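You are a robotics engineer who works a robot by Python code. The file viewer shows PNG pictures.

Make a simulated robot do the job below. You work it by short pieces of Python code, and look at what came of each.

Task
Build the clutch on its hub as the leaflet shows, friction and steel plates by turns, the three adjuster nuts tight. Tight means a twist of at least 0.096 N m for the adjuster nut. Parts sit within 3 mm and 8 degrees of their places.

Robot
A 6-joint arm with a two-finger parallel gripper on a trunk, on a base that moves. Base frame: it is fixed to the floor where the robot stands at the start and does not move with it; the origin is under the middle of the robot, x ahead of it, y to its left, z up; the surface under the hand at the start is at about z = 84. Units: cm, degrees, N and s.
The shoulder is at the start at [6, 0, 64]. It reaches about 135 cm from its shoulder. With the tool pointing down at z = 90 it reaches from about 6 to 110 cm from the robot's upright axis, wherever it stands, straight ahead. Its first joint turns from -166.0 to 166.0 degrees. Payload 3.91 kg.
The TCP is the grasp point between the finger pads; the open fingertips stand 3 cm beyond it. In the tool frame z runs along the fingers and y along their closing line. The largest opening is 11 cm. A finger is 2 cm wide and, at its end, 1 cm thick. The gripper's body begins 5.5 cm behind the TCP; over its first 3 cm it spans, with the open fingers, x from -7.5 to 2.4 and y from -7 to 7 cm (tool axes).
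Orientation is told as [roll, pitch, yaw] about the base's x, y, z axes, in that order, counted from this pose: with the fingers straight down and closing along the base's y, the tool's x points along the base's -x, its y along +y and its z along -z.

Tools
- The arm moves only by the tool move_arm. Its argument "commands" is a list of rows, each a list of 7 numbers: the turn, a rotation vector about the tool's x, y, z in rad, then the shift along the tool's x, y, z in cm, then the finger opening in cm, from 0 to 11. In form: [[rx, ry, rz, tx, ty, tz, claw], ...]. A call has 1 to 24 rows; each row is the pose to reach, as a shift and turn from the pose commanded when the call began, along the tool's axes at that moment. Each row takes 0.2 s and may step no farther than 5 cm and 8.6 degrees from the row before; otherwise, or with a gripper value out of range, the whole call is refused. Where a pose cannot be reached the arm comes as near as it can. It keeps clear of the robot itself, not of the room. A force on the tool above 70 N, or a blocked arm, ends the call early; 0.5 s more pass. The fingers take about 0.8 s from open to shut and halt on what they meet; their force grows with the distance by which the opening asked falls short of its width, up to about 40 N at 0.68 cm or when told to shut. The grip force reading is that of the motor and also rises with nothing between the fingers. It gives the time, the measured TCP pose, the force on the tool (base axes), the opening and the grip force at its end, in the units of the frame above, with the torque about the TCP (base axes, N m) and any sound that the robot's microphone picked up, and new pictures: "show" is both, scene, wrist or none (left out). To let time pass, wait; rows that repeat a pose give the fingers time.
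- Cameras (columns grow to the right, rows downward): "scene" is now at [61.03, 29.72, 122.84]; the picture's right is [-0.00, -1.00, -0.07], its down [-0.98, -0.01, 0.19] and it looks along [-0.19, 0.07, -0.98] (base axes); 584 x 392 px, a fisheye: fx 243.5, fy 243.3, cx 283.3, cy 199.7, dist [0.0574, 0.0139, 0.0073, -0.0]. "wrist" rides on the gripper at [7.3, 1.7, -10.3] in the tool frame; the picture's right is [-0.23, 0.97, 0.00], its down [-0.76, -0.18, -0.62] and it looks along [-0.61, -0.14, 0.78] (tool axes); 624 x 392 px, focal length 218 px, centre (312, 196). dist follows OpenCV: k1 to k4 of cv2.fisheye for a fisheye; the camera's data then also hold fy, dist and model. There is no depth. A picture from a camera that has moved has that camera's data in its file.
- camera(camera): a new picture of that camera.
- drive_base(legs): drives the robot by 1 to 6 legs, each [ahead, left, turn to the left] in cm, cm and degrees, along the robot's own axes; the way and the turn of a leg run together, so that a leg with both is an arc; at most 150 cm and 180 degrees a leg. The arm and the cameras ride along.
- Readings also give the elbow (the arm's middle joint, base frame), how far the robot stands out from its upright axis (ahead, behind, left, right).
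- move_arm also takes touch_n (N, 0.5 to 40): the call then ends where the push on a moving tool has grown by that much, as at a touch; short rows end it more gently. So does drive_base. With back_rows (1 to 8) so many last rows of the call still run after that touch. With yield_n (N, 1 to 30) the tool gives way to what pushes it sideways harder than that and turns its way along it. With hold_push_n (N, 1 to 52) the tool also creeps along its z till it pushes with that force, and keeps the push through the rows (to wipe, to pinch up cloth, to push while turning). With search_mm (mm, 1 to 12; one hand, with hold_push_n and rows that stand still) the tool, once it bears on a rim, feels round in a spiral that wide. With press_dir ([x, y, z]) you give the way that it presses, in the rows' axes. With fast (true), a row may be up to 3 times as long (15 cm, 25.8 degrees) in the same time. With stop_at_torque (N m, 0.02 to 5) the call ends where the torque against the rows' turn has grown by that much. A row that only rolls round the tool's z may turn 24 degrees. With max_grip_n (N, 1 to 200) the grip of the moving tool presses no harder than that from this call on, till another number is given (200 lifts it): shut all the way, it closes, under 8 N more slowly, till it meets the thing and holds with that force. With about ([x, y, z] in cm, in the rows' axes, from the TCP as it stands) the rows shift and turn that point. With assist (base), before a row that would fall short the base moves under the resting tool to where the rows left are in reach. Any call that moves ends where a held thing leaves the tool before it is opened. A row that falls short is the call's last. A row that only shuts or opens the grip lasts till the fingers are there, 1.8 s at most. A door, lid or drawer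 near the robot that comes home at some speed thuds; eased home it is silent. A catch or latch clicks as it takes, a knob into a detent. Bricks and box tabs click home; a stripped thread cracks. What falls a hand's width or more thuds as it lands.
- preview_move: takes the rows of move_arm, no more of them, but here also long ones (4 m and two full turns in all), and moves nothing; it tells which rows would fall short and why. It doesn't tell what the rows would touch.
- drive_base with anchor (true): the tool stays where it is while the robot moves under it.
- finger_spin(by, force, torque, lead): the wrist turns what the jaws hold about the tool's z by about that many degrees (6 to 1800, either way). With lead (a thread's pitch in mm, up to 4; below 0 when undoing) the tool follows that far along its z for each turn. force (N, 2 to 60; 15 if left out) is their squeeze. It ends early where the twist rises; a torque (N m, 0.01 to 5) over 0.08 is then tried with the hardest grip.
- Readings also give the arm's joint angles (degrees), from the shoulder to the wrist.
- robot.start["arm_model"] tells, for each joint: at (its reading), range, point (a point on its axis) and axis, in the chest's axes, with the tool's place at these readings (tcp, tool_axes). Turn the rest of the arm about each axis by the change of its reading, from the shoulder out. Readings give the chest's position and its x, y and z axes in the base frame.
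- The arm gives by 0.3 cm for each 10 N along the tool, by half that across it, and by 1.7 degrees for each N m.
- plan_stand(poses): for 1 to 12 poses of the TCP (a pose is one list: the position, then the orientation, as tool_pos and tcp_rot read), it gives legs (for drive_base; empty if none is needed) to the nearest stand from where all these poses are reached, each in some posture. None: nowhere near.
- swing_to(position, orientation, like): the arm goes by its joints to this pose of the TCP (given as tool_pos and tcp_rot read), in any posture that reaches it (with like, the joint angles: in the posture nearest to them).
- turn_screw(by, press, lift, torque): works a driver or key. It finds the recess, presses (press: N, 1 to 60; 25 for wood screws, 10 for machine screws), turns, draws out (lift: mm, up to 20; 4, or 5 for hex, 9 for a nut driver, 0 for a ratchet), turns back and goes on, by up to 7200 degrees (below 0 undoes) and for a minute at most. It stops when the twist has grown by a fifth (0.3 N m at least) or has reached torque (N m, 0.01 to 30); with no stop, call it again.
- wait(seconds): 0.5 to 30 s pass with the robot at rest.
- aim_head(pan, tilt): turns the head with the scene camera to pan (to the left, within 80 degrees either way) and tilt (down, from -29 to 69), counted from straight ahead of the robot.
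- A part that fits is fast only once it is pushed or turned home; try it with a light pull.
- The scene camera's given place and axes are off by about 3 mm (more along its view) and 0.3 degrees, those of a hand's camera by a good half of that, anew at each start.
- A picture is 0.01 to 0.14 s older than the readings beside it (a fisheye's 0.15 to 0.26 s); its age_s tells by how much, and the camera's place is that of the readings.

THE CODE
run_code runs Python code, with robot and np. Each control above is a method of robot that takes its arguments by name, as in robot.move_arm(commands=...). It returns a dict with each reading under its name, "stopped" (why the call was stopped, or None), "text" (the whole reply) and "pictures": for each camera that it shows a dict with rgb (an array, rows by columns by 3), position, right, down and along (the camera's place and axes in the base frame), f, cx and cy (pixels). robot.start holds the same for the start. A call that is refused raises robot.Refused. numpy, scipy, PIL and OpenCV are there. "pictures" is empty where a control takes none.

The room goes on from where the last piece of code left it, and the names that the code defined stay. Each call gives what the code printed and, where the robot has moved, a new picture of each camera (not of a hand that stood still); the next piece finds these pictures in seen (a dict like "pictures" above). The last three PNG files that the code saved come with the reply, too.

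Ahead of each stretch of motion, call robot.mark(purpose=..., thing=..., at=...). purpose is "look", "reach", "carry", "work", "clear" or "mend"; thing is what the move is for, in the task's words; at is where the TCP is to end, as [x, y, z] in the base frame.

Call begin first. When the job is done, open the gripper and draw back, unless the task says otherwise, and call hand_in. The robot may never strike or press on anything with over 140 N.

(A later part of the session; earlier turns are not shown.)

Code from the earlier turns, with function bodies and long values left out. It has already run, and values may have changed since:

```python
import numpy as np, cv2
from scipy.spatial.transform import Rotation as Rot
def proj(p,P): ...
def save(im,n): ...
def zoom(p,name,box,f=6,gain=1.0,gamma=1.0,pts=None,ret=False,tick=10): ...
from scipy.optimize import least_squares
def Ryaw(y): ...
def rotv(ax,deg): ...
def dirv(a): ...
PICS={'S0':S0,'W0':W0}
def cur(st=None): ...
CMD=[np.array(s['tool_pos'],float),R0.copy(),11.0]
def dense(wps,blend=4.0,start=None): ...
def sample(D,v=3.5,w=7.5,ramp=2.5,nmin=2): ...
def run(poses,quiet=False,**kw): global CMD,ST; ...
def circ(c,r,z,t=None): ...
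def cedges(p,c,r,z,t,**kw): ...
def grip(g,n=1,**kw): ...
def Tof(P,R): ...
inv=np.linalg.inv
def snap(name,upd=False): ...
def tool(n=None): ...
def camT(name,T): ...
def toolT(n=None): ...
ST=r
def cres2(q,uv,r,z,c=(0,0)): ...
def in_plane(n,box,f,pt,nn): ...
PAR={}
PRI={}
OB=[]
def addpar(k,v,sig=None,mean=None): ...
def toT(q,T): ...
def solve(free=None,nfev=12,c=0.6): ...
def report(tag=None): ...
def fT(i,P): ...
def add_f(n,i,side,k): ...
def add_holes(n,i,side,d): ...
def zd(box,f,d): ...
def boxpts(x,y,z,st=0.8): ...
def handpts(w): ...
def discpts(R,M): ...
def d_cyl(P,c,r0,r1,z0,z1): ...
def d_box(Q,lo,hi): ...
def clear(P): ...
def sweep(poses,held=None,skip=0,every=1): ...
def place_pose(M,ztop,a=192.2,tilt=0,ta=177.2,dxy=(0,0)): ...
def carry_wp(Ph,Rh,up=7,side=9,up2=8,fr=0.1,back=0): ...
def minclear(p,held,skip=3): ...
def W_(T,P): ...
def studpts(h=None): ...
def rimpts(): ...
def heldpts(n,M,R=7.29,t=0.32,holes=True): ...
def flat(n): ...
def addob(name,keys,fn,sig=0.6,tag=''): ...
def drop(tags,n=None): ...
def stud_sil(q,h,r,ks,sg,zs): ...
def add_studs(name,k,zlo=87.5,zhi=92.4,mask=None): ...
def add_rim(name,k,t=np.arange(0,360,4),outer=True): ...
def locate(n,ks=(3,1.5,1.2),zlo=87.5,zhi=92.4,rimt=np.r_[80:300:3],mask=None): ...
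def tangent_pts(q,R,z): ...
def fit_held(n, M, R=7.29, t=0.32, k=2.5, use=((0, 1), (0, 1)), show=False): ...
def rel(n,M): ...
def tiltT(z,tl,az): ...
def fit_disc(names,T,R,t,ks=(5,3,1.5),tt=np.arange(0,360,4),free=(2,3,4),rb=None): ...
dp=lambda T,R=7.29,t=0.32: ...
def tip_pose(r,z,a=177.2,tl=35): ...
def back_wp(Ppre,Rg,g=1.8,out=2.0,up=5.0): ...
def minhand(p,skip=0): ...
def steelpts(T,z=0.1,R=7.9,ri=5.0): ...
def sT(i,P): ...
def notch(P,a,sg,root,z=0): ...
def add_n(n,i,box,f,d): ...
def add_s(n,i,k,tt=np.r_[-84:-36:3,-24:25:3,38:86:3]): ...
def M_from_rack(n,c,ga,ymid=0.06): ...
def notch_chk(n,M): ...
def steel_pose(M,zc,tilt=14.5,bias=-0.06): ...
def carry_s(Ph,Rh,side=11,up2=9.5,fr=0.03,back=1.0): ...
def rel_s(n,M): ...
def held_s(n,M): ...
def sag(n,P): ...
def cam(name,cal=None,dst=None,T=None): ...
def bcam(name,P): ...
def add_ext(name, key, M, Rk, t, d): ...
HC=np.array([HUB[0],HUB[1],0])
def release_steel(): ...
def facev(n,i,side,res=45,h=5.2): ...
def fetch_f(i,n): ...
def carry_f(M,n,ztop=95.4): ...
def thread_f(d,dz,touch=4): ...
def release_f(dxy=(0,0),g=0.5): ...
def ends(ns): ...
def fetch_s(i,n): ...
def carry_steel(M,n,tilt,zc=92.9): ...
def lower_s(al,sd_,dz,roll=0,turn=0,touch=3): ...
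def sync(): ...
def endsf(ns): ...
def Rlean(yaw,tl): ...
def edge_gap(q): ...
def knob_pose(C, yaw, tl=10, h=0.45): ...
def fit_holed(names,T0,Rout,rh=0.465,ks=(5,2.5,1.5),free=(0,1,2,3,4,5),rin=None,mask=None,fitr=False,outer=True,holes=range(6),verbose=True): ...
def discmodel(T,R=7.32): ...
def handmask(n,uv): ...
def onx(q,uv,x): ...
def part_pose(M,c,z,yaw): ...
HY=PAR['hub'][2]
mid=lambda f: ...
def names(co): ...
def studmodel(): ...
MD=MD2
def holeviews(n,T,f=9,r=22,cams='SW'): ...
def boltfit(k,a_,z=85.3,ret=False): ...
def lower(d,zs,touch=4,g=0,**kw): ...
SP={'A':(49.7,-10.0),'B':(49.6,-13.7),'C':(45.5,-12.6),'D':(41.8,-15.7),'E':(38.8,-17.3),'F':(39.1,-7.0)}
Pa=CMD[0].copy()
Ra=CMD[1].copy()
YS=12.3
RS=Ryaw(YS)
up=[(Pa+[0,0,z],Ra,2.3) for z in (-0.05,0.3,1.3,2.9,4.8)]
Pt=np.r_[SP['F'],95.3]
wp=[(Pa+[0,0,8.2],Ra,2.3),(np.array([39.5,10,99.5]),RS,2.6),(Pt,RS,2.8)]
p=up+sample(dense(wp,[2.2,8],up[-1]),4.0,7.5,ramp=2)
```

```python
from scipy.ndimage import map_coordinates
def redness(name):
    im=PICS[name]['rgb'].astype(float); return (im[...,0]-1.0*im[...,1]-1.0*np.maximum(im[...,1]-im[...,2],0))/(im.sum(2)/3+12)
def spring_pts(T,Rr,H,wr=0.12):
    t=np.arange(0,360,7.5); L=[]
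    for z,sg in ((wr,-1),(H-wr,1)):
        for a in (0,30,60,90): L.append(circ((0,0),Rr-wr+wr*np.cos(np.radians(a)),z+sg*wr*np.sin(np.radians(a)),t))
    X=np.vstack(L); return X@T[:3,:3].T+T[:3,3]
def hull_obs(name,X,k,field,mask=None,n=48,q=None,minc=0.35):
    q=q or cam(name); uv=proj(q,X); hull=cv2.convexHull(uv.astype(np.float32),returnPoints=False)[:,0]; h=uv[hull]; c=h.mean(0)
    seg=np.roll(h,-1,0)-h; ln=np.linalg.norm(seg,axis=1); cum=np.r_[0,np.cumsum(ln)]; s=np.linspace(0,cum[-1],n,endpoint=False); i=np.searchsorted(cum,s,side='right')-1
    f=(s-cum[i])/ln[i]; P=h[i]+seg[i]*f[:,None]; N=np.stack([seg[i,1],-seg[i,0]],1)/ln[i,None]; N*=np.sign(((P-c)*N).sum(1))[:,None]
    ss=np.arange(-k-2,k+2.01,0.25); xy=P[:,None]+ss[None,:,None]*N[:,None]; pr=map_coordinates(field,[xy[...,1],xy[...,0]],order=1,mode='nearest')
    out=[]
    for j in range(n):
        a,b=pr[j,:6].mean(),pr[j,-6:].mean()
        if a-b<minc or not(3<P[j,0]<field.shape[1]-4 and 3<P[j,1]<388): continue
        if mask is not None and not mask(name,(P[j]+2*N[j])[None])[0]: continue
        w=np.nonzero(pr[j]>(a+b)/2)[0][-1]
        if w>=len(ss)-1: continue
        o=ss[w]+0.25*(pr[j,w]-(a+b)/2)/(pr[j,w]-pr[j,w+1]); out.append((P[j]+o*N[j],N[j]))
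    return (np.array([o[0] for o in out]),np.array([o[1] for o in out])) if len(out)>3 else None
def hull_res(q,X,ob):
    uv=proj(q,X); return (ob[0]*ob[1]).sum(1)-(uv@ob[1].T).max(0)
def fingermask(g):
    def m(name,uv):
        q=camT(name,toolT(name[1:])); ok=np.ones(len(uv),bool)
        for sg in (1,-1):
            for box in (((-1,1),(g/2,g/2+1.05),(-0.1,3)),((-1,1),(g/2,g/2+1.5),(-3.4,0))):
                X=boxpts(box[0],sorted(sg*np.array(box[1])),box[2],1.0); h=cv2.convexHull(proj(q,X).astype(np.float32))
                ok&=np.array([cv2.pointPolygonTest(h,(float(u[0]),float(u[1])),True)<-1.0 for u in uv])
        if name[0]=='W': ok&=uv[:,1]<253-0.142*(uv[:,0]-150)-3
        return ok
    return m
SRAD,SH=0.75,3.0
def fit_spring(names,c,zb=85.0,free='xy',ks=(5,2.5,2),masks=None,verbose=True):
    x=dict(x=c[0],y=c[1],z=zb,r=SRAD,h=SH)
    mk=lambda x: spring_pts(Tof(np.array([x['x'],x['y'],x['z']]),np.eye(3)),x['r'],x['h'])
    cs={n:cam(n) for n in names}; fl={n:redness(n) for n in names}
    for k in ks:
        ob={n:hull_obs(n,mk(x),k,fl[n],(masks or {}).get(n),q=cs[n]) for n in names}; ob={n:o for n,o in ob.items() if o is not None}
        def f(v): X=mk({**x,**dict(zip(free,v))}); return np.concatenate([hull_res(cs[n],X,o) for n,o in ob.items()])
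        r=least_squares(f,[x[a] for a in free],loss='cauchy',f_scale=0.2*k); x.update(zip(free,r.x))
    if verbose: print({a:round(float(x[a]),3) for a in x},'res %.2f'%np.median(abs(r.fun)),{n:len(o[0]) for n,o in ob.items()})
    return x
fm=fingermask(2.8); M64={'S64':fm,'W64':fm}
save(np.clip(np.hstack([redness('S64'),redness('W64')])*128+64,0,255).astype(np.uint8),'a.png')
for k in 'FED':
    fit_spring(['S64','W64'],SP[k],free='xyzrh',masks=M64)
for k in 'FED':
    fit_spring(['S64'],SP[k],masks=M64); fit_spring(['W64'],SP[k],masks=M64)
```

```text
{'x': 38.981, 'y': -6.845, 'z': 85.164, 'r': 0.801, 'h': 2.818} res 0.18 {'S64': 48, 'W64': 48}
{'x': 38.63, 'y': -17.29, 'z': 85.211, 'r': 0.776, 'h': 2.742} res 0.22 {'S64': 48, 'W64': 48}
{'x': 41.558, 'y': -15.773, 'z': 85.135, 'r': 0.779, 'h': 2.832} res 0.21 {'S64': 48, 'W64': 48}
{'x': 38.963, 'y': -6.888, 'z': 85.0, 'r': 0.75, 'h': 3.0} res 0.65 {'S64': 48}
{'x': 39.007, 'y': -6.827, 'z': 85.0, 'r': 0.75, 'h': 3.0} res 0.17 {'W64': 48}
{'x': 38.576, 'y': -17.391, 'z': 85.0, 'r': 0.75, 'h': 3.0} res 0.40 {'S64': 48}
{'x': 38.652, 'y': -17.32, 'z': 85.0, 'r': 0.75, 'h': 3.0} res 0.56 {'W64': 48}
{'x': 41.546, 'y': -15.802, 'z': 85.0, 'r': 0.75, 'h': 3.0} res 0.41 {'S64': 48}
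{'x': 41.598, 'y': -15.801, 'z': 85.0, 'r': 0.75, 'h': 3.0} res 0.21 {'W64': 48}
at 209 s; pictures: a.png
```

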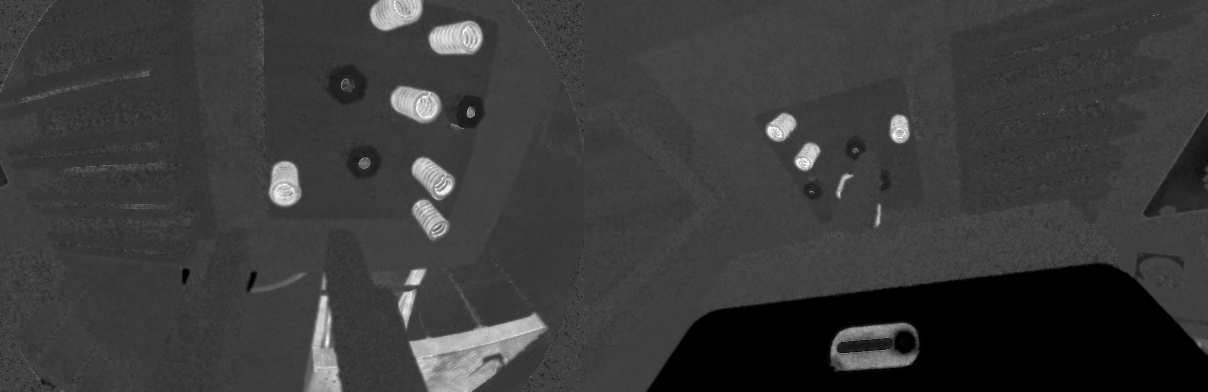

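```python
SRAD,SH=0.785,2.81; ZB=85.16
for k in 'FED': x=fit_spring(['S64','W64'],SP[k],ZB,masks=M64); SP[k]=(x['x'],x['y'])
for k in 'CAB': x=fit_spring(['S64'],SP[k],ZB,masks=M64); SP[k]=(x['x'],x['y'])
sync(); Pg=np.r_[SP['F'],ZB+SH+3-1.35]
p=sample(dense([(Pg+[0,0,1.9],RS,2.6),(Pg,RS,2.4)],1.2),1.8,7,ramp=2); print(len(p))
run(p+[p[-1]],quiet=True); print('off',(cur()[0]-Pg).round(2),ST['wrist_force']); 
grip(0.9,2); snap('65')
```

```text
{'x': 38.982, 'y': -6.845, 'z': 85.16, 'r': 0.785, 'h': 2.81} res 0.25 {'S64': 48, 'W64': 48}
{'x': 38.628, 'y': -17.298, 'z': 85.16, 'r': 0.785, 'h': 2.81} res 0.28 {'S64': 48, 'W64': 48}
{'x': 41.558, 'y': -15.767, 'z': 85.16, 'r': 0.785, 'h': 2.81} res 0.23 {'S64': 48, 'W64': 48}
{'x': 45.293, 'y': -12.577, 'z': 85.16, 'r': 0.785, 'h': 2.81} res 0.26 {'S64': 48}
{'x': 49.403, 'y': -10.024, 'z': 85.16, 'r': 0.785, 'h': 2.81} res 0.31 {'S64': 29}
{'x': 49.421, 'y': -13.729, 'z': 85.16, 'r': 0.785, 'h': 2.81} res 0.23 {'S64': 48}
sync [-0.09 -0.05 -0.16] [ 0.06  0.04 -0.2 ]
6
off [-0.04 -0.01  0.03] [0.8, -0.1, -0.1]
t 211.1 pos [38.92, -6.88, 89.6] rot [0.0, -0.2, 12.1] F [-0.7, -0.4, 0.4] T [0.02, 0.0, -0.01] w 1.59 gf 26.2 q [12.0, -24.6, 0.0, 129.5, 0.1, 74.9, -24.2]  
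  >> mean force: [0.22, -0.27, 0.36]
  >> joints allow a turn about the tool's z of: [190.0, -140.0]
at 211 s; pictures: scene, wrist
```

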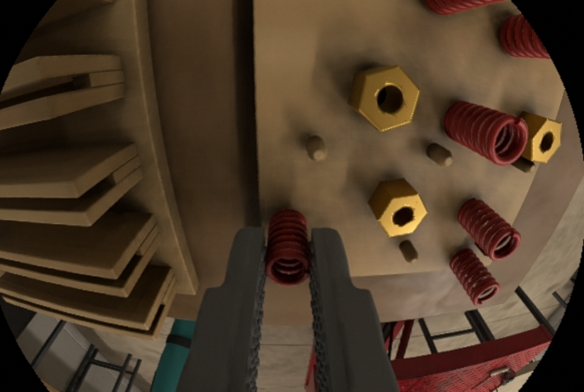

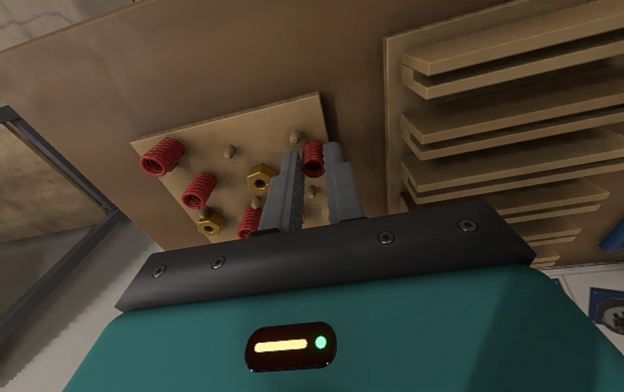

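```python
FLIP=np.diag([-1.,1,-1])
def Mspring(v): return Tof(np.array(v[:3]),rotv([0,1,0],v[3])@FLIP)
def held_spring(n,v0,ks=(4,2.5,2),g=1.6,verbose=True,prior=(0.2,0.03,0.15,0.7)):
    v=np.array(v0,float); names=['S'+n,'W'+n]; cs={m:camT(m,toolT(n)) for m in names}; fl={m:redness(m) for m in names}
    mk=lambda v: spring_pts(Mspring(v),SRAD,SH)
    for k in ks:
        ob={}
        for m in names:
            o=hull_obs(m,mk(v),k,fl[m],None,n=72,q=cs[m])
            if o is None: continue
            yd=proj(cs[m],np.array([0,0.1,3.]))-proj(cs[m],np.array([0,0,3.])); yd/=np.linalg.norm(yd)
            ok=np.abs(o[1]@yd)<0.8; ob[m]=(o[0][ok],o[1][ok])
        def f(u): X=mk(u); return np.r_[np.concatenate([hull_res(cs[m],X,o) for m,o in ob.items()]),(u-v0)/np.array(prior)*0.8]
        r=least_squares(f,v,loss='soft_l1',f_scale=0.4); v=r.x
    if verbose: print('held',v.round(3),'res %.2f'%np.median(abs(r.fun)),{m:len(o[0]) for m,o in ob.items()})
    return v
def v_from(n,c):
    X=inv(toolT(n))@np.r_[c[0],c[1],ZB,1]; return np.array([X[0],0,X[2],0])
v0=v_from('65',SP['F']); print(v0); V=held_spring('65',v0)
def stud(i): return HC+3.617*dirv(HY+60*i)
def tipz(i): return (93.3,94.2)[i%2]
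def spring_pose(V,c,zb):
    R=RS@rotv([0,1,0],-V[3]); return np.r_[c[0],c[1],zb]-R@np.array(V[:3]),R
def carry_spring(V,i,n,gap=0.7):
    sync(); Pa=CMD[0].copy(); Ph,Rh=spring_pose(V,stud(i),tipz(i)+gap); zt=94.2+V[2]+1.3
    top_=np.r_[Ph[:2],max(zt,Ph[2]+0.9)]; d=top_-Pa; d[2]=0; d/=np.linalg.norm(d)
    wp=[(Pa+[0,0,6.3],CMD[1],0.9),(np.r_[top_[:2]-d[:2]*12,top_[2]+0.3],Rh,0.9),(top_,Rh,0.9),(Ph,Rh,0.9)]
    p=sample(dense(wp,[3,6,0.9]),4.0,7.5,ramp=2.5)
    hp=spring_pts(Mspring(V),SRAD,SH)[::5]; print(len(p),minclear(p[:-2],hp,skip=3),minhand(p,3))
    robot.mark(purpose='carry',thing='spring',at=np.r_[Ph[:2],89.4+V[2]].round(1).tolist())
    run(p+[p[-1]]); snap(n)
carry_spring(V,3,'66')
```

```text
[0.02727102 0.         4.50621142 0.        ]
held [ 0.021  0.032  4.518 -2.48 ] res 0.32 {'S65': 29, 'W65': 30}
sync [ 0.03 -0.09  0.05] [ 0.08 -0.16 -0.15]
14 (np.float64(1.614985613366514), 'studs', 11) (np.float64(2.133282413963327), 'studs', 13)
t 214.4 pos [36.61, 32.97, 99.29] rot [0.1, 2.4, 12.6] F [0.0, 0.7, 0.4] T [-0.04, -0.02, 0.02] w 1.59 gf 26.5 q [-46.6, -13.6, 0.0, 111.2, 1.3, 84.2, 33.8]  
  >> joints allow a turn about the tool's z of: [130.0, -200.0]
at 214 s; pictures: scene, wrist
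```

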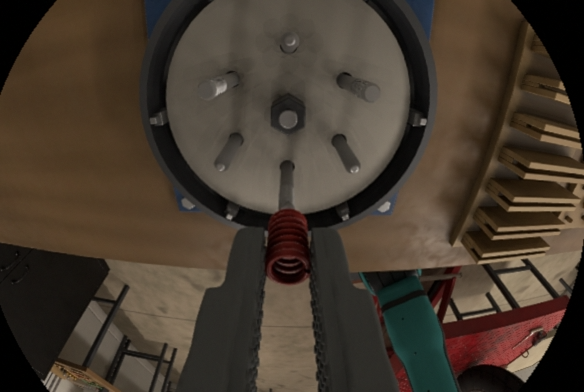

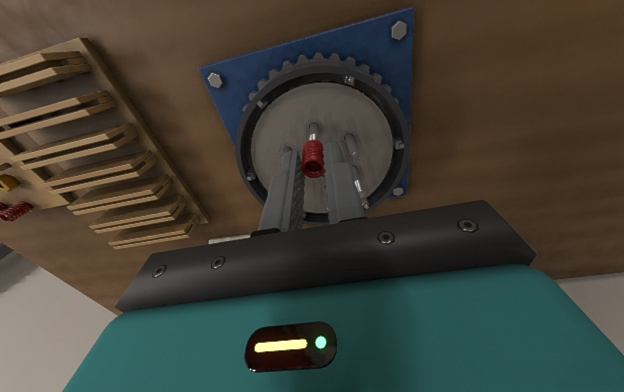

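```python
def mask_hand(n,g=1.6):
    fm=fingermask(g)
    def m(name,uv):
        ok=fm(name,uv); red=cv2.dilate((redness(name)>0.6).astype(np.uint8),np.ones((7,7),np.uint8))
        u=np.clip(uv.round().astype(int),0,[red.shape[1]-1,391]); return ok&(red[u[:,1],u[:,0]]==0)
    return m
def show_held(n,Vs,f=10):
    ims=[]
    for m,box in (('S',(255,150,325,295)),('W',(278,110,348,255))):
        L=[((toolT(n)@np.c_[spring_pts(Mspring(V),SRAD,SH)[::2],np.ones(192)].T).T[:,:3],col) for V,col in Vs]
        q=cam(m+n); L2=[]
        for X,col in L:
            h=cv2.convexHull(proj(q,X).astype(np.float32),returnPoints=False)[:,0]; L2.append((X[h],col))
        ims.append(zoom(q,'',box,f=f,gain=2.5,ret=True,pts=L2+[(studmodel(),(0,128,255))]))
    return np.hstack(ims)
V66=held_spring('66',v0,prior=(0.2,0.03,0.15,5)); Vu=held_spring('66',v0,prior=(0.2,0.03,0.15,0.05))
save(show_held('66',[(V66,(0,255,0)),(Vu,(255,255,0))],8),'a.png')
```

```text
held [ 0.011  0.017  4.524 -1.666] res 0.20 {'S66': 29, 'W66': 31}
held [ 0.046  0.009  4.525 -0.01 ] res 0.35 {'S66': 29, 'W66': 29}
at 214 s; pictures: a.png
```

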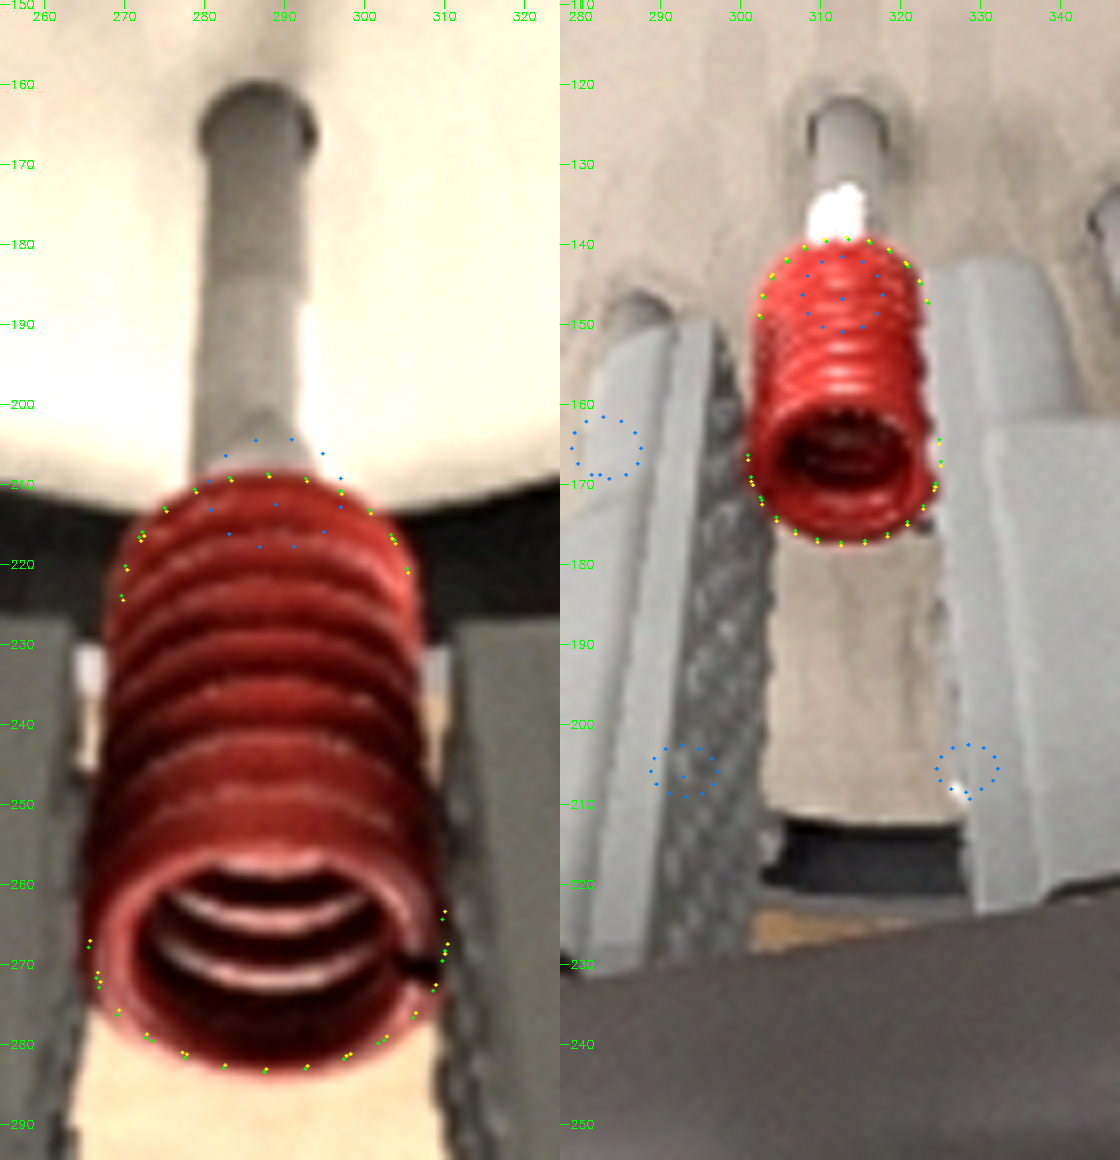

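```python
def add_rim2(name,k,mask,t=np.arange(0,360,4)):
    q=cam(name); r=PAR['rim']
    for j in (3,4):
        ok=mask(name,proj(q,circ(r,r[j],r[2],t)))
        if ok.sum()<3: continue
        uv=cedges(q,r,r[j],r[2],t[ok],k=k,pol=-1 if j==3 else 0,thr=2.0)
        if len(uv): addob(name,['rim'],lambda q,P,uv=uv,j=j:cres2(q,uv,P['rim'][j],P['rim'][2],P['rim'][:2]),tag='rim')
def locate2(n,g=1.6,ks=(3,1.5,1.2),zlo=89.7,zhi=92.6,extra=None):
    m0=mask_hand(n,g); m=m0 if extra is None else (lambda name,uv: m0(name,uv)&extra(name,uv))
    for k in ks:
        drop(('studs','rim'),n)
        for c in 'SW':
            if zlo<zhi: add_studs(c+n,k,zlo,zhi,lambda uv,c=c:m(c+n,uv))
            add_rim2(c+n,k,m)
        sd=solve(free=['d'+n])
    print('locate',n,PAR['d'+n].round(2),[(b['name'][0],b.get('tag'),len(r),np.median(abs(r)).round(2)) for b in OB if b['name'][1:]==n for r in [b['fn'](bcam(b['name'],PAR),PAR)]])
locate2('66'); V=Vu.copy(); V[3]=0
X=toolT('66')@np.r_[V[:3],1]; print((X[:3]-np.r_[stud(3)[:2],tipz(3)]).round(3))
save(show_held('66',[(V,(255,255,0))],8),'a.png')
```

```text
locate 66 [ 0.   -0.09 -0.1   0.07  0.01  0.01] [('S', 'studs', 42, np.float64(0.33)), ('S', 'rim', 56, np.float64(0.16)), ('S', 'rim', 55, np.float64(0.12)), ('W', 'studs', 22, np.float64(0.62)), ('W', 'rim', 54, np.float64(0.59)), ('W', 'rim', 51, np.float64(0.56))]
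[-0.12  -0.073  0.719]
at 214 s; pictures: a.png
```

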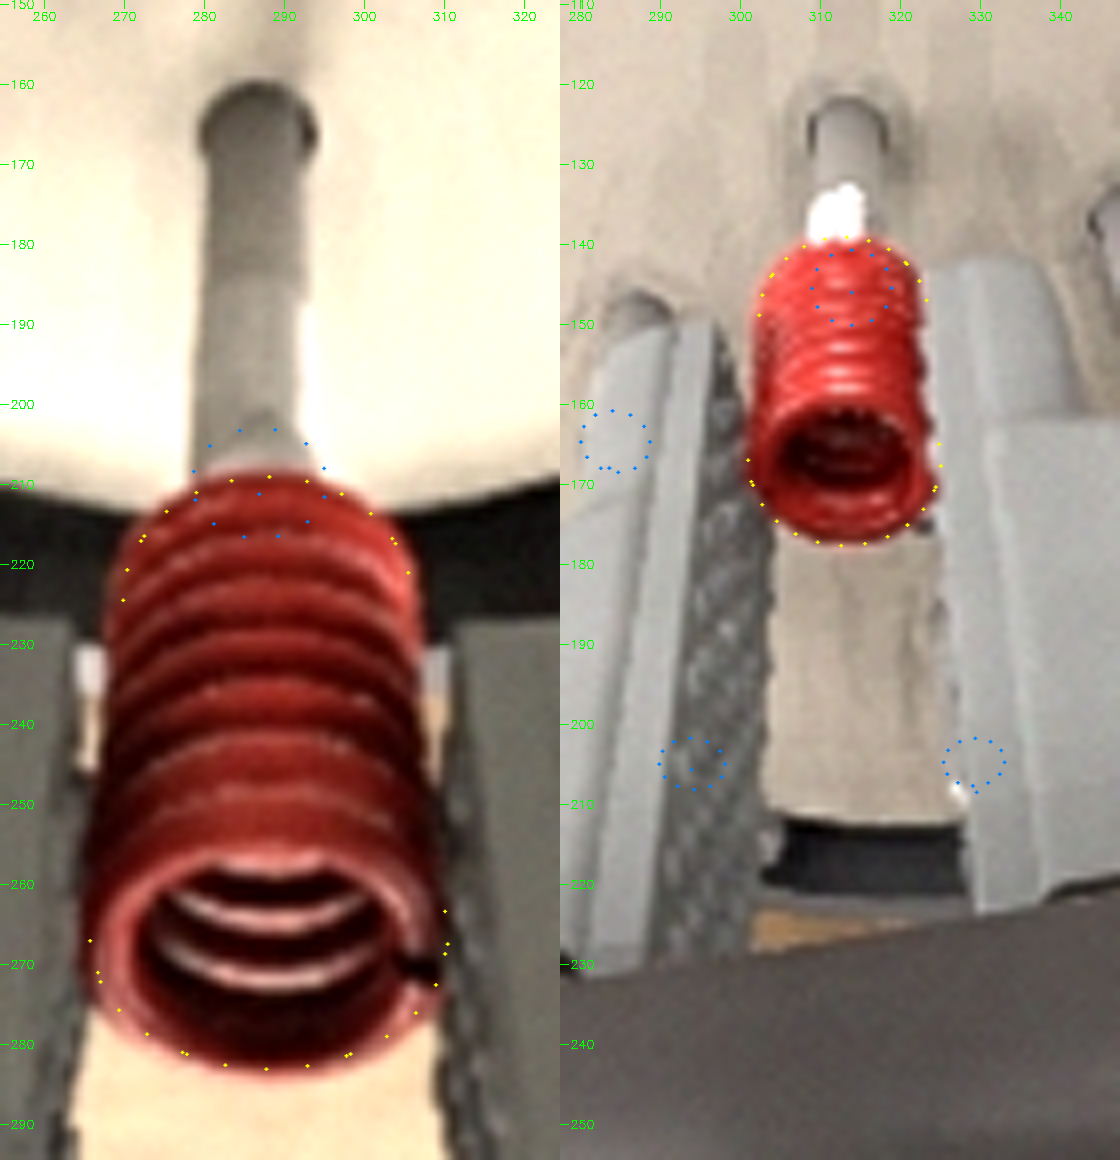

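```python
OB_old=list(OB); OB[:]=[]
locate2('62',g=1.92,zlo=92.7); locate2('63',g=2.3); locate2('66')
PRI['calH']=(PAR['calH'].copy(),np.array([0.04,0.04,0.04,0.2,0.2,0.2])); print(PAR['calH'])
for it in range(2):
    print(solve(free=['calH','d62','d63','d66'])['calH'],PAR['calH'].round(3))
    locate2('62',g=1.92,zlo=92.7,ks=(1.5,)); locate2('63',g=2.3,ks=(1.5,)); locate2('66',ks=(1.5,))
V=held_spring('66',v0,prior=(0.2,0.1,0.15,0.05)); V[3]=0
X=toolT('66')@np.r_[V[:3],1]; print((X[:3]-np.r_[stud(3)[:2],tipz(3)]).round(3))
TS=fit_holed(['S57'],Tof(np.array([58,80.5,84.44]),rotv([0,0,1],-10.7)),7.32,rh=0.45,ks=(2,1.5),free=(0,1,2,5)); TW=fit_holed(['W57'],TS,7.32,rh=0.45,ks=(3,2,1.5),free=(0,1,2,5))
```

```text
locate 62 [-0.02 -0.06  0.05 -0.04 -0.17  0.01] [('S', 'rim', 54, np.float64(0.24)), ('S', 'rim', 53, np.float64(0.25)), ('W', 'rim', 46, np.float64(0.35)), ('W', 'rim', 40, np.float64(0.48))]
locate 63 [-0.1  -0.05 -0.05 -0.05 -0.01 -0.03] [('S', 'studs', 55, np.float64(0.51)), ('S', 'rim', 72, np.float64(0.11)), ('S', 'rim', 74, np.float64(0.16)), ('W', 'studs', 53, np.float64(0.42)), ('W', 'rim', 45, np.float64(0.47)), ('W', 'rim', 50, np.float64(0.49))]
locate 66 [-0.   -0.09 -0.11  0.06  0.02 -0.  ] [('S', 'studs', 45, np.float64(0.33)), ('S', 'rim', 56, np.float64(0.15)), ('S', 'rim', 55, np.float64(0.11)), ('W', 'studs', 22, np.float64(0.63)), ('W', 'rim', 54, np.float64(0.59)), ('W', 'rim', 50, np.float64(0.55))]
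[ 0.03900296 -0.02743423 -0.01217336  0.06022661  0.0184533   0.01692721]
[0.017 0.019 0.007 0.062 0.056 0.064] [ 0.083 -0.075 -0.017  0.181  0.061  0.069]
locate 62 [ 0.01  0.    0.01 -0.02 -0.11  0.  ] [('S', 'rim', 73, np.float64(0.29)), ('S', 'rim', 72, np.float64(0.25)), ('W', 'rim', 60, np.float64(0.26)), ('W', 'rim', 58, np.float64(0.34))]
locate 63 [-0.03 -0.01 -0.09 -0.09  0.02 -0.03] [('S', 'studs', 59, np.float64(0.43)), ('S', 'rim', 72, np.float64(0.12)), ('S', 'rim', 74, np.float64(0.13)), ('W', 'studs', 66, np.float64(0.3)), ('W', 'rim', 59, np.float64(0.17)), ('W', 'rim', 57, np.float64(0.16))]
locate 66 [ 0.05 -0.04 -0.13  0.03  0.08 -0.03] [('S', 'studs', 39, np.float64(0.49)), ('S', 'rim', 57, np.float64(0.13)), ('S', 'rim', 55, np.float64(0.16)), ('W', 'studs', 32, np.float64(0.46)), ('W', 'rim', 66, np.float64(0.13)), ('W', 'rim', 65, np.float64(0.32))]
[0.018 0.015 0.006 0.052 0.063 0.065] [ 0.108 -0.117 -0.018  0.118  0.014  0.081]
locate 62 [ 0.02  0.01  0.01 -0.04 -0.05  0.01] [('S', 'rim', 72, np.float64(0.19)), ('S', 'rim', 72, np.float64(0.19)), ('W', 'rim', 62, np.float64(0.24)), ('W', 'rim', 56, np.float64(0.27))]
locate 63 [-0.02  0.   -0.1  -0.09  0.04 -0.03] [('S', 'studs', 59, np.float64(0.39)), ('S', 'rim', 72, np.float64(0.1)), ('S', 'rim', 74, np.float64(0.13)), ('W', 'studs', 64, np.float64(0.31)), ('W', 'rim', 60, np.float64(0.16)), ('W', 'rim', 57, np.float64(0.19))]
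locate 66 [ 0.06 -0.03 -0.15  0.02  0.1  -0.02] [('S', 'studs', 29, np.float64(0.6)), ('S', 'rim', 58, np.float64(0.12)), ('S', 'rim', 54, np.float64(0.16)), ('W', 'studs', 33, np.float64(0.42)), ('W', 'rim', 66, np.float64(0.17)), ('W', 'rim', 63, np.float64(0.24))]
held [-2.000e-03 -9.000e-03  4.612e+00 -8.000e-03] res 0.33 {'S66': 28, 'W66': 29}
[-0.15  -0.036  0.678]
centre [58.092 80.576 84.411] yaw -10.77 tilt [0. 0.] rad [7.32 0.45 1.  ] res 0.09 192
centre [58.113 80.517 84.346] yaw -10.61 tilt [0. 0.] rad [7.32 0.45 1.  ] res 0.09 154
at 214 s; pictures: none, as the robot has not moved
```

```python
ZD=89.35
def seat_spring(V,i,n,touch=3.5):
    sync(); z0=(CMD[0]+CMD[1]@V[:3])[2]; zt=tipz(i)
    zs=[z for z in (zt+0.45,zt+0.2,zt-0.05,zt-0.35,zt-0.8) if z<z0]+list(np.arange(zt-1.3,ZD+0.45,-0.5))+[ZD+0.25,ZD+0.05]
    r=run([spring_pose(V,stud(i),z)+(0.9,) for z in zs],touch_n=touch); snap(n)
    X=toolT(n)@np.r_[V[:3],1]; print('bottom',(X[:3]-np.r_[stud(i)[:2],ZD]).round(2)); return X[2]-ZD
seat_spring(V,3,'67')
```

```text
sync [-0.17 -0.    0.07] [0.06 0.05 0.35]
t 218.0 pos [36.56, 33.02, 94.07] rot [0.0, -0.2, 12.1] F [0.4, 0.5, 0.6] T [0.0, -0.01, -0.02] w 1.59 gf 26.3 q [-47.4, -13.7, 0.0, 116.9, -0.1, 76.6, 35.3] STOP stopped in row 14: the force on the tool changed by as much as was asked; the commanded pose now lies on the row's line, as far along as the tool got
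  >> joints allow a turn about the tool's z of: [130.0, -200.0]
  >> stopped in row 14: the force on the tool changed by as much as was asked; the commanded pose now lies on the row's line, as far along as the tool got
bottom [0.04 0.13 0.14]
at 218 s; pictures: scene, wrist
```

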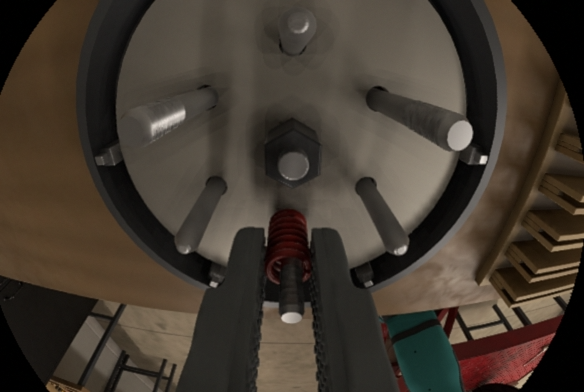

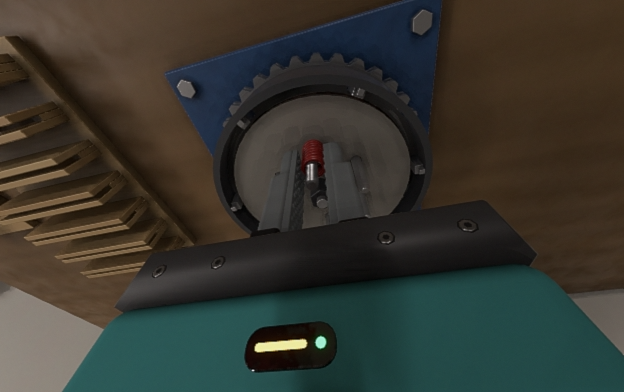

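```python
def leave_to(Pt,Rt,gt,n,g=2.2,thing='spring',nxt='spring',at=None):
    Pa=CMD[0].copy(); Ra=CMD[1].copy(); zc=99.0
    robot.mark(purpose='clear',thing=thing,at=np.r_[Pa[:2],zc].round(1).tolist())
    d=Pt-Pa; d[2]=0; d/=np.linalg.norm(d)
    first=[(Pa,Ra,g),(Pa+[0,0,0.5],Ra,g)]
    wp=[(np.r_[Pa[:2],zc+0.4],Ra,g),(np.r_[Pt[:2]-d[:2]*12,97.0],Rt,gt),(Pt+[0,0,2.0],Rt,gt),(Pt,Rt,gt)]
    p=first+sample(dense(wp,[2.0,6,1.8],first[-1]),4.0,7.5,ramp=2.5)
    k=next(j for j,x in enumerate(p) if x[0][2]>97.6)+1
    assert np.linalg.norm(p[k-2][0][:2]-Pa[:2])<0.3
    mh=minhand(p,k); print(len(p),k,mh); assert mh[0]>0.9
    run(p[:k],quiet=True); assert not ST['stopped']
    robot.mark(purpose='reach',thing=nxt,at=np.round(Pt-[0,0,2.6] if at is None else at,1).tolist())
    run(p[k:]+[p[-1]]); snap(n)
def take_spring(key,n0,n1):
    fm=fingermask(ST['grip_width']); x=fit_spring(['S'+n0,'W'+n0],SP[key],ZB,free='xyz',masks={'S'+n0:fm,'W'+n0:fm}); c=np.array([x['x'],x['y']]); assert np.linalg.norm(c-SP[key])<0.45
    sync(); Pg=np.r_[c,x['z']+SH+3-1.35]; Pa=CMD[0]
    run([(np.r_[Pg[:2]*0.7+Pa[:2]*0.3,Pa[2]-0.5],RS,2.5),(Pg+[0,0,1.1],RS,2.4),(Pg+[0,0,0.3],RS,2.4),(Pg,RS,2.4),(Pg,RS,0.9),(Pg,RS,0.9)]); snap(n1)
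    assert 1.4<ST['grip_width']<1.75
    X=inv(toolT(n1))@np.r_[c,x['z'],1]; V=held_spring(n1,np.array([X[0],0,X[2],0]),prior=(0.2,0.1,0.15,0.05)); V[3]=0; return V
def over_stud(V,i,n):
    carry_spring(V,i,n); locate2(n); V=held_spring(n,V,prior=(0.2,0.1,0.15,0.05)); V[3]=0
    X=toolT(n)@np.r_[V[:3],1]; print('over',(X[:3]-np.r_[stud(i)[:2],tipz(i)]).round(3)); return V
leave_to(np.r_[SP['E'],92.3],RS,2.6,'68'); V=take_spring('E','68','69')
```

```text
19 4 (np.float64(1.9688075230265554), 'studs', 4)
t 223.1 pos [38.62, -17.59, 92.09] rot [0.1, 0.3, 12.4] F [0.1, -0.4, 0.5] T [0.01, 0.02, 0.01] w 2.59 gf 0.1 q [28.2, -21.4, 0.0, 124.7, -0.1, 76.9, -40.6]  
  >> joints allow a turn about the tool's z of: [210.0, -130.0]
{'x': 38.705, 'y': -17.402, 'z': 84.944, 'r': 0.785, 'h': 2.81} res 0.35 {'S68': 48, 'W68': 48}
sync [ 0.02 -0.23 -0.14] [0.02 0.27 0.11]
t 225.4 pos [38.75, -17.36, 89.55] rot [0.2, 0.2, 12.3] F [-0.3, -0.1, 0.4] T [0.01, -0.03, 0.02] w 1.59 gf 24.1 q [28.2, -21.0, 0.0, 127.2, 0.1, 73.9, -40.6]  
  >> mean force: [0.35, 0.31, -0.07]
  >> joints allow a turn about the tool's z of: [210.0, -130.0]
held [-3.400e-02 -1.200e-02  4.561e+00  2.000e-03] res 0.28 {'S69': 29, 'W69': 29}
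at 225 s; pictures: scene, wrist
```

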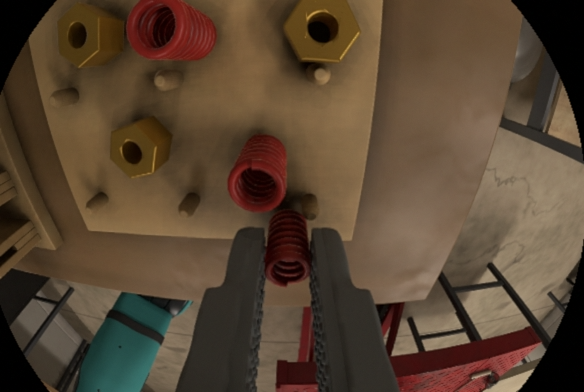

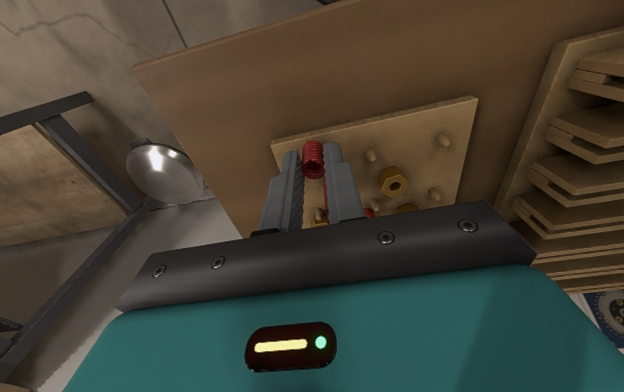

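```python
V=over_stud(V,2,'70')
```

```text
sync [-0.04  0.05  0.2 ] [0.17 0.17 0.05]
18 (np.float64(1.2976314965534999), 'studs', 15) (np.float64(1.3112393599848815), 'studs', 17)
t 230.2 pos [37.5, 36.72, 98.38] rot [-0.1, -0.4, 12.4] F [-0.1, -0.2, 0.5] T [-0.02, 0.05, 0.03] w 1.59 gf 24.3 q [-49.6, -11.0, 0.0, 110.1, -0.4, 80.5, 37.3]  
  >> joints allow a turn about the tool's z of: [130.0, -210.0]
locate 70 [ 0.08  0.04  0.04 -0.15  0.04  0.01] [('S', 'studs', 34, np.float64(0.44)), ('S', 'rim', 52, np.float64(0.36)), ('S', 'rim', 52, np.float64(0.42)), ('W', 'studs', 28, np.float64(0.22)), ('W', 'rim', 67, np.float64(0.47)), ('W', 'rim', 65, np.float64(0.43))]
held [-0.04  -0.033  4.6    0.008] res 0.48 {'S70': 29, 'W70': 29}
over [-0.123  0.342  0.386]
at 230 s; pictures: scene, wrist
```

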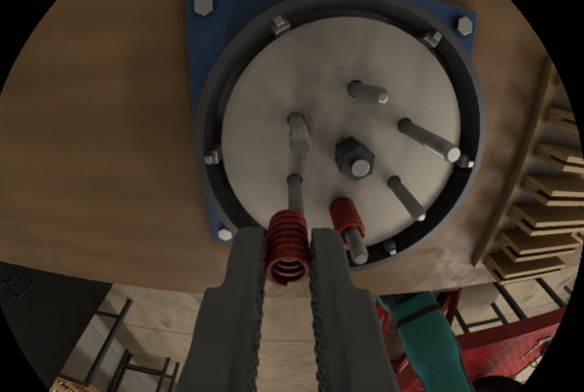

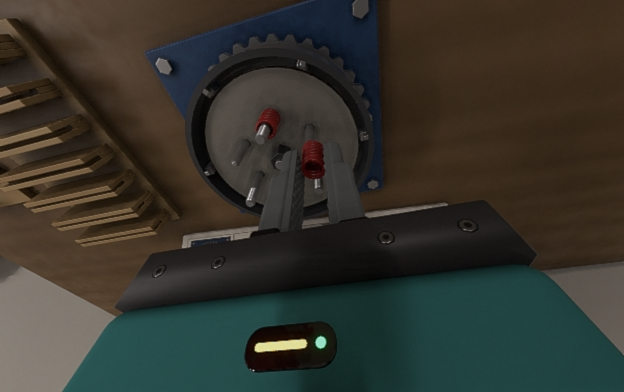

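```python
def seat_spring(V,i,n,touch=3.5):
    sync(); z0=(CMD[0]+CMD[1]@V[:3])[2]; zt=tipz(i)
    zs=[min(z0-0.05,zt+0.45),zt+0.2,zt-0.05,zt-0.35,zt-0.8]+list(np.arange(zt-1.3,ZD+0.45,-0.5))+[ZD+0.3,ZD+0.1]
    r=run([spring_pose(V,stud(i),z)+(0.9,) for z in zs],touch_n=touch); snap(n)
    X=toolT(n)@np.r_[V[:3],1]; print('bottom',(X[:3]-np.r_[stud(i)[:2],ZD]).round(2)); return X[2]-ZD
dz=seat_spring(V,2,'71')
```

```text
sync [-0.16  0.35 -0.28] [ 0.14 -0.32  0.06]
t 233.3 pos [37.72, 36.16, 94.45] rot [-0.1, 0.2, 12.4] F [-1.9, 0.7, -0.9] T [0.01, 0.07, 0.0] w 1.59 gf 24.3 q [-48.8, -10.5, 0.0, 113.7, 0.0, 77.0, 36.5] STOP stopped in row 12: the force on the tool changed by as much as was asked; the commanded pose now lies on the row's line, as far along as the tool got
  >> joints allow a turn about the tool's z of: [130.0, -210.0]
  >> stopped in row 12: the force on the tool changed by as much as was asked; the commanded pose now lies on the row's line, as far along as the tool got
bottom [ 0.15 -0.16  0.55]
at 233 s; pictures: scene, wrist
```

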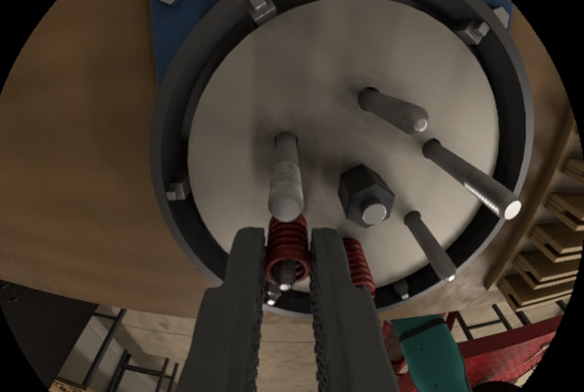

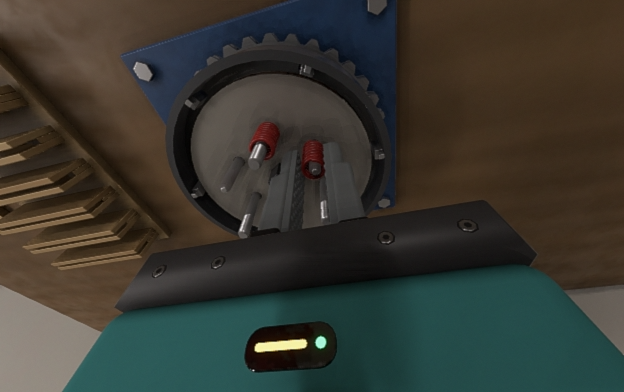

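```python
lower([-0.1,0.11],(0.1,0.3,0.48),touch=4,g=0.9); print(ST['wrist_force'])
leave_to(np.r_[SP['D'],92.3],RS,2.6,'72'); V=take_spring('D','72','73')
```

```text
t 234.3 pos [37.79, 36.23, 93.99] rot [-0.1, 0.3, 12.4] F [-2.0, 0.2, 2.0] T [-0.01, 0.02, 0.0] w 1.59 gf 25.0 q [-48.9, -10.3, 0.0, 114.1, 0.0, 76.5, 36.6]  
  >> joints allow a turn about the tool's z of: [130.0, -210.0]
[-2.0, 0.2, 2.0]
19 4 (np.float64(1.7249443079379034), 'studs', 5)
t 240.5 pos [41.32, -15.73, 92.67] rot [-0.1, -0.3, 12.3] F [-1.4, -0.5, 0.3] T [0.0, 0.03, -0.02] w 2.61 gf 0.1 q [24.1, -20.0, 0.0, 123.3, 0.2, 76.4, -36.4]  
  >> joints allow a turn about the tool's z of: [200.0, -130.0]
{'x': 41.682, 'y': -15.855, 'z': 84.995, 'r': 0.785, 'h': 2.81} res 0.20 {'S72': 48, 'W72': 48}
sync [-0.21  0.02  0.34] [-0.   -0.35 -0.03]
t 242.7 pos [41.74, -15.86, 89.36] rot [0.0, 0.0, 12.2] F [0.2, -0.5, 0.7] T [0.03, -0.03, 0.0] w 1.54 gf 39.9 q [24.0, -18.7, 0.0, 125.8, 0.1, 72.8, -36.2]  
  >> mean force: [0.18, -0.02, -0.12]
  >> joints allow a turn about the tool's z of: [200.0, -130.0]
held [ 2.460e-01 -8.000e-03  4.333e+00 -1.000e-03] res 0.27 {'S73': 29, 'W73': 29}
at 243 s; pictures: scene, wrist
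```

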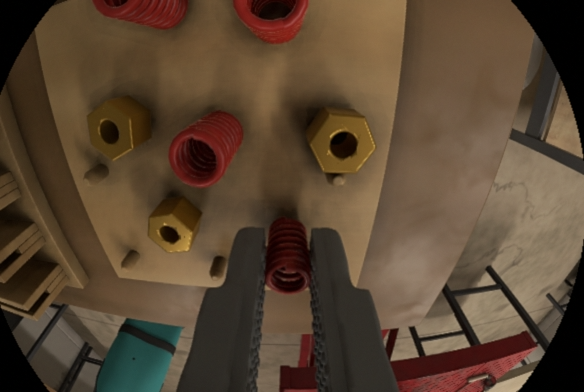

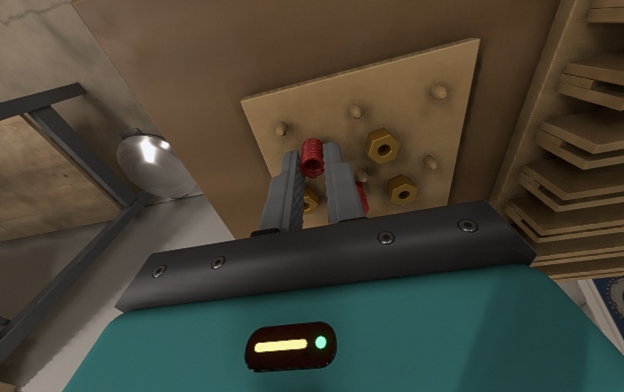

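```python
assert 1.5<ST['grip_width']<1.7 and abs(V[0])<0.4
V=over_stud(V,4,'74')
```

```text
sync [ 0.1  -0.01 -0.07] [ 0.02 -0.01 -0.08]
16 (np.float64(1.5032425036305512), 'studs', 13) (np.float64(1.0831469508211597), 'studs', 15)
t 246.5 pos [39.36, 30.45, 98.11] rot [-0.1, 0.3, 12.3] F [0.5, 0.5, 0.2] T [0.0, 0.02, 0.0] w 1.54 gf 39.9 q [-42.5, -13.8, 0.0, 112.7, 0.0, 81.2, 30.2]  
  >> joints allow a turn about the tool's z of: [140.0, -200.0]
locate 74 [-0.04 -0.01 -0.06 -0.04  0.    0.01] [('S', 'studs', 22, np.float64(0.16)), ('S', 'rim', 65, np.float64(0.08)), ('S', 'rim', 67, np.float64(0.11)), ('W', 'studs', 19, np.float64(0.18)), ('W', 'rim', 66, np.float64(0.15)), ('W', 'rim', 72, np.float64(0.17))]
held [ 2.420e-01 -1.100e-02  4.361e+00  2.000e-03] res 0.37 {'S74': 29, 'W74': 29}
over [0.204 0.166 0.525]
at 247 s; pictures: scene, wrist
```

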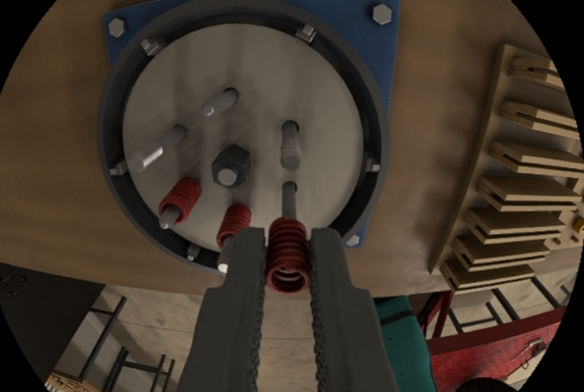

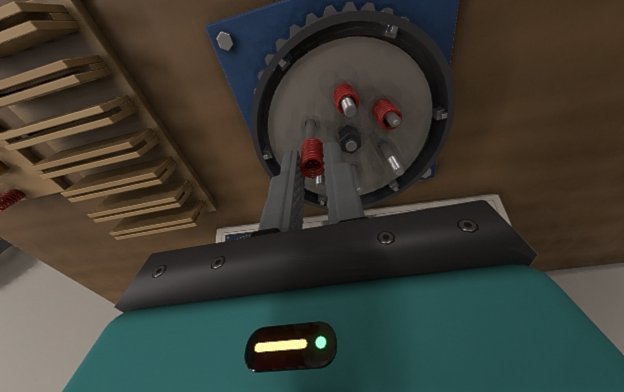

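```python
def sync(k=1.0):
    P,R=tool(); print('sync',(P-CMD[0]).round(2),np.degrees(Rot.from_matrix(R@CMD[1].T).as_rotvec()).round(2))
    CMD[0]=CMD[0]+k*(P-CMD[0]); CMD[1]=Rot.from_rotvec(k*Rot.from_matrix(R@CMD[1].T).as_rotvec()).as_matrix()@CMD[1]
def seat_spring(V,i,n,touch=4.5):
    sync(0.7); z0=(CMD[0]+CMD[1]@V[:3])[2]; zt=tipz(i)
    zs=[min(z0-0.05,zt+0.45),zt+0.2,zt-0.05,zt-0.35,zt-0.8]+list(np.arange(zt-1.3,ZD+0.45,-0.5))+[ZD+0.3,ZD+0.1]
    r=run([spring_pose(V,stud(i),z)+(0.9,) for z in zs],touch_n=touch); snap(n)
    X=toolT(n)@np.r_[V[:3],1]; print('bottom',(X[:3]-np.r_[stud(i)[:2],ZD]).round(2)); return X[2]-ZD
dz=seat_spring(V,4,'75')
```

```text
sync [ 0.22  0.18 -0.15] [-0.09  0.21 -0.04]
t 249.3 pos [39.22, 30.42, 93.8] rot [0.0, 0.3, 12.3] F [-0.1, 0.8, 3.0] T [0.03, 0.01, -0.04] w 1.54 gf 40.6 q [-42.5, -13.6, 0.0, 117.1, 0.0, 76.6, 30.2]  
  >> joints allow a turn about the tool's z of: [140.0, -200.0]
bottom [-0.05 -0.    0.13]
at 249 s; pictures: scene, wrist
```

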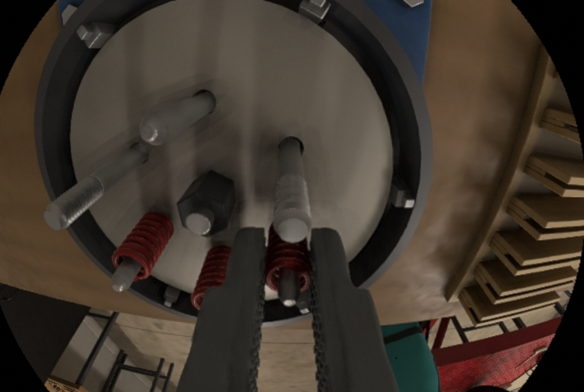

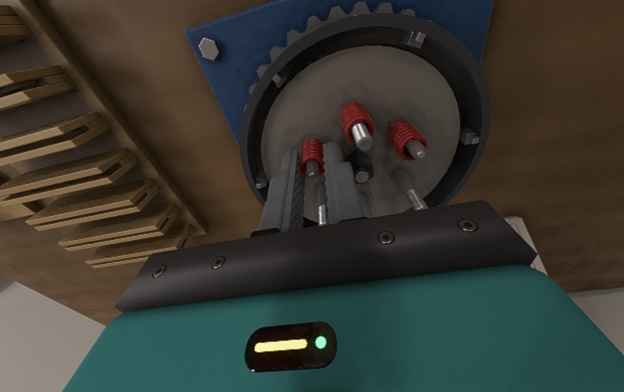

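```python
def take_spring(key,n0,n1):
    fm=fingermask(ST['grip_width']); x=fit_spring(['S'+n0,'W'+n0],SP[key],ZB-0.15,free='xyz',masks={'S'+n0:fm,'W'+n0:fm}); c=np.array([x['x'],x['y']]); assert np.linalg.norm(c-SP[key])<0.45
    sync(0.7); Pg=np.r_[c,x['z']+SH+3-1.3]; Pa=CMD[0]
    run([(np.r_[Pg[:2]*0.7+Pa[:2]*0.3,Pa[2]-0.5],RS,2.5),(Pg+[0,0,1.1],RS,2.4),(Pg+[0,0,0.3],RS,2.4),(Pg,RS,2.4),(Pg,RS,0.9),(Pg,RS,0.9)]); snap(n1)
    assert 1.4<ST['grip_width']<1.75
    X=inv(toolT(n1))@np.r_[c,x['z'],1]; V=held_spring(n1,np.array([X[0],0,X[2],0]),prior=(0.2,0.1,0.15,0.05)); V[3]=0; return V
for k in 'CAB': SP[k]=tuple(np.array(SP[k])+[0.1,-0.07])
leave_to(np.r_[SP['C'],92.3],RS,2.6,'76'); V=take_spring('C','76','77')
```

```text
17 5 (np.float64(4.032135087148299), 'studs', 5)
t 254.0 pos [45.23, -12.78, 92.28] rot [0.0, -0.1, 12.1] F [0.1, 0.4, 0.7] T [0.02, 0.02, -0.01] w 2.56 gf 0.1 q [18.1, -17.3, 0.0, 121.6, 0.0, 75.6, -30.3]  
  >> joints allow a turn about the tool's z of: [200.0, -140.0]
{'x': 45.457, 'y': -12.687, 'z': 84.946, 'r': 0.785, 'h': 2.81} res 0.27 {'S76': 48, 'W76': 48}
sync [-0.23 -0.1   0.01] [ 0.01 -0.04 -0.13]
t 255.8 pos [45.37, -12.79, 89.39] rot [0.0, 0.0, 12.1] F [0.0, 0.8, -0.5] T [0.01, 0.0, 0.02] w 1.57 gf 25.6 q [17.9, -16.4, 0.0, 124.0, -0.1, 72.4, -30.1]  
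  >> mean force: [-0.16, -0.16, 0.17]
  >> joints allow a turn about the tool's z of: [200.0, -140.0]
held [ 3.500e-02 -1.200e-02  4.335e+00 -3.000e-03] res 0.28 {'S77': 28, 'W77': 29}
at 256 s; pictures: scene, wrist
```

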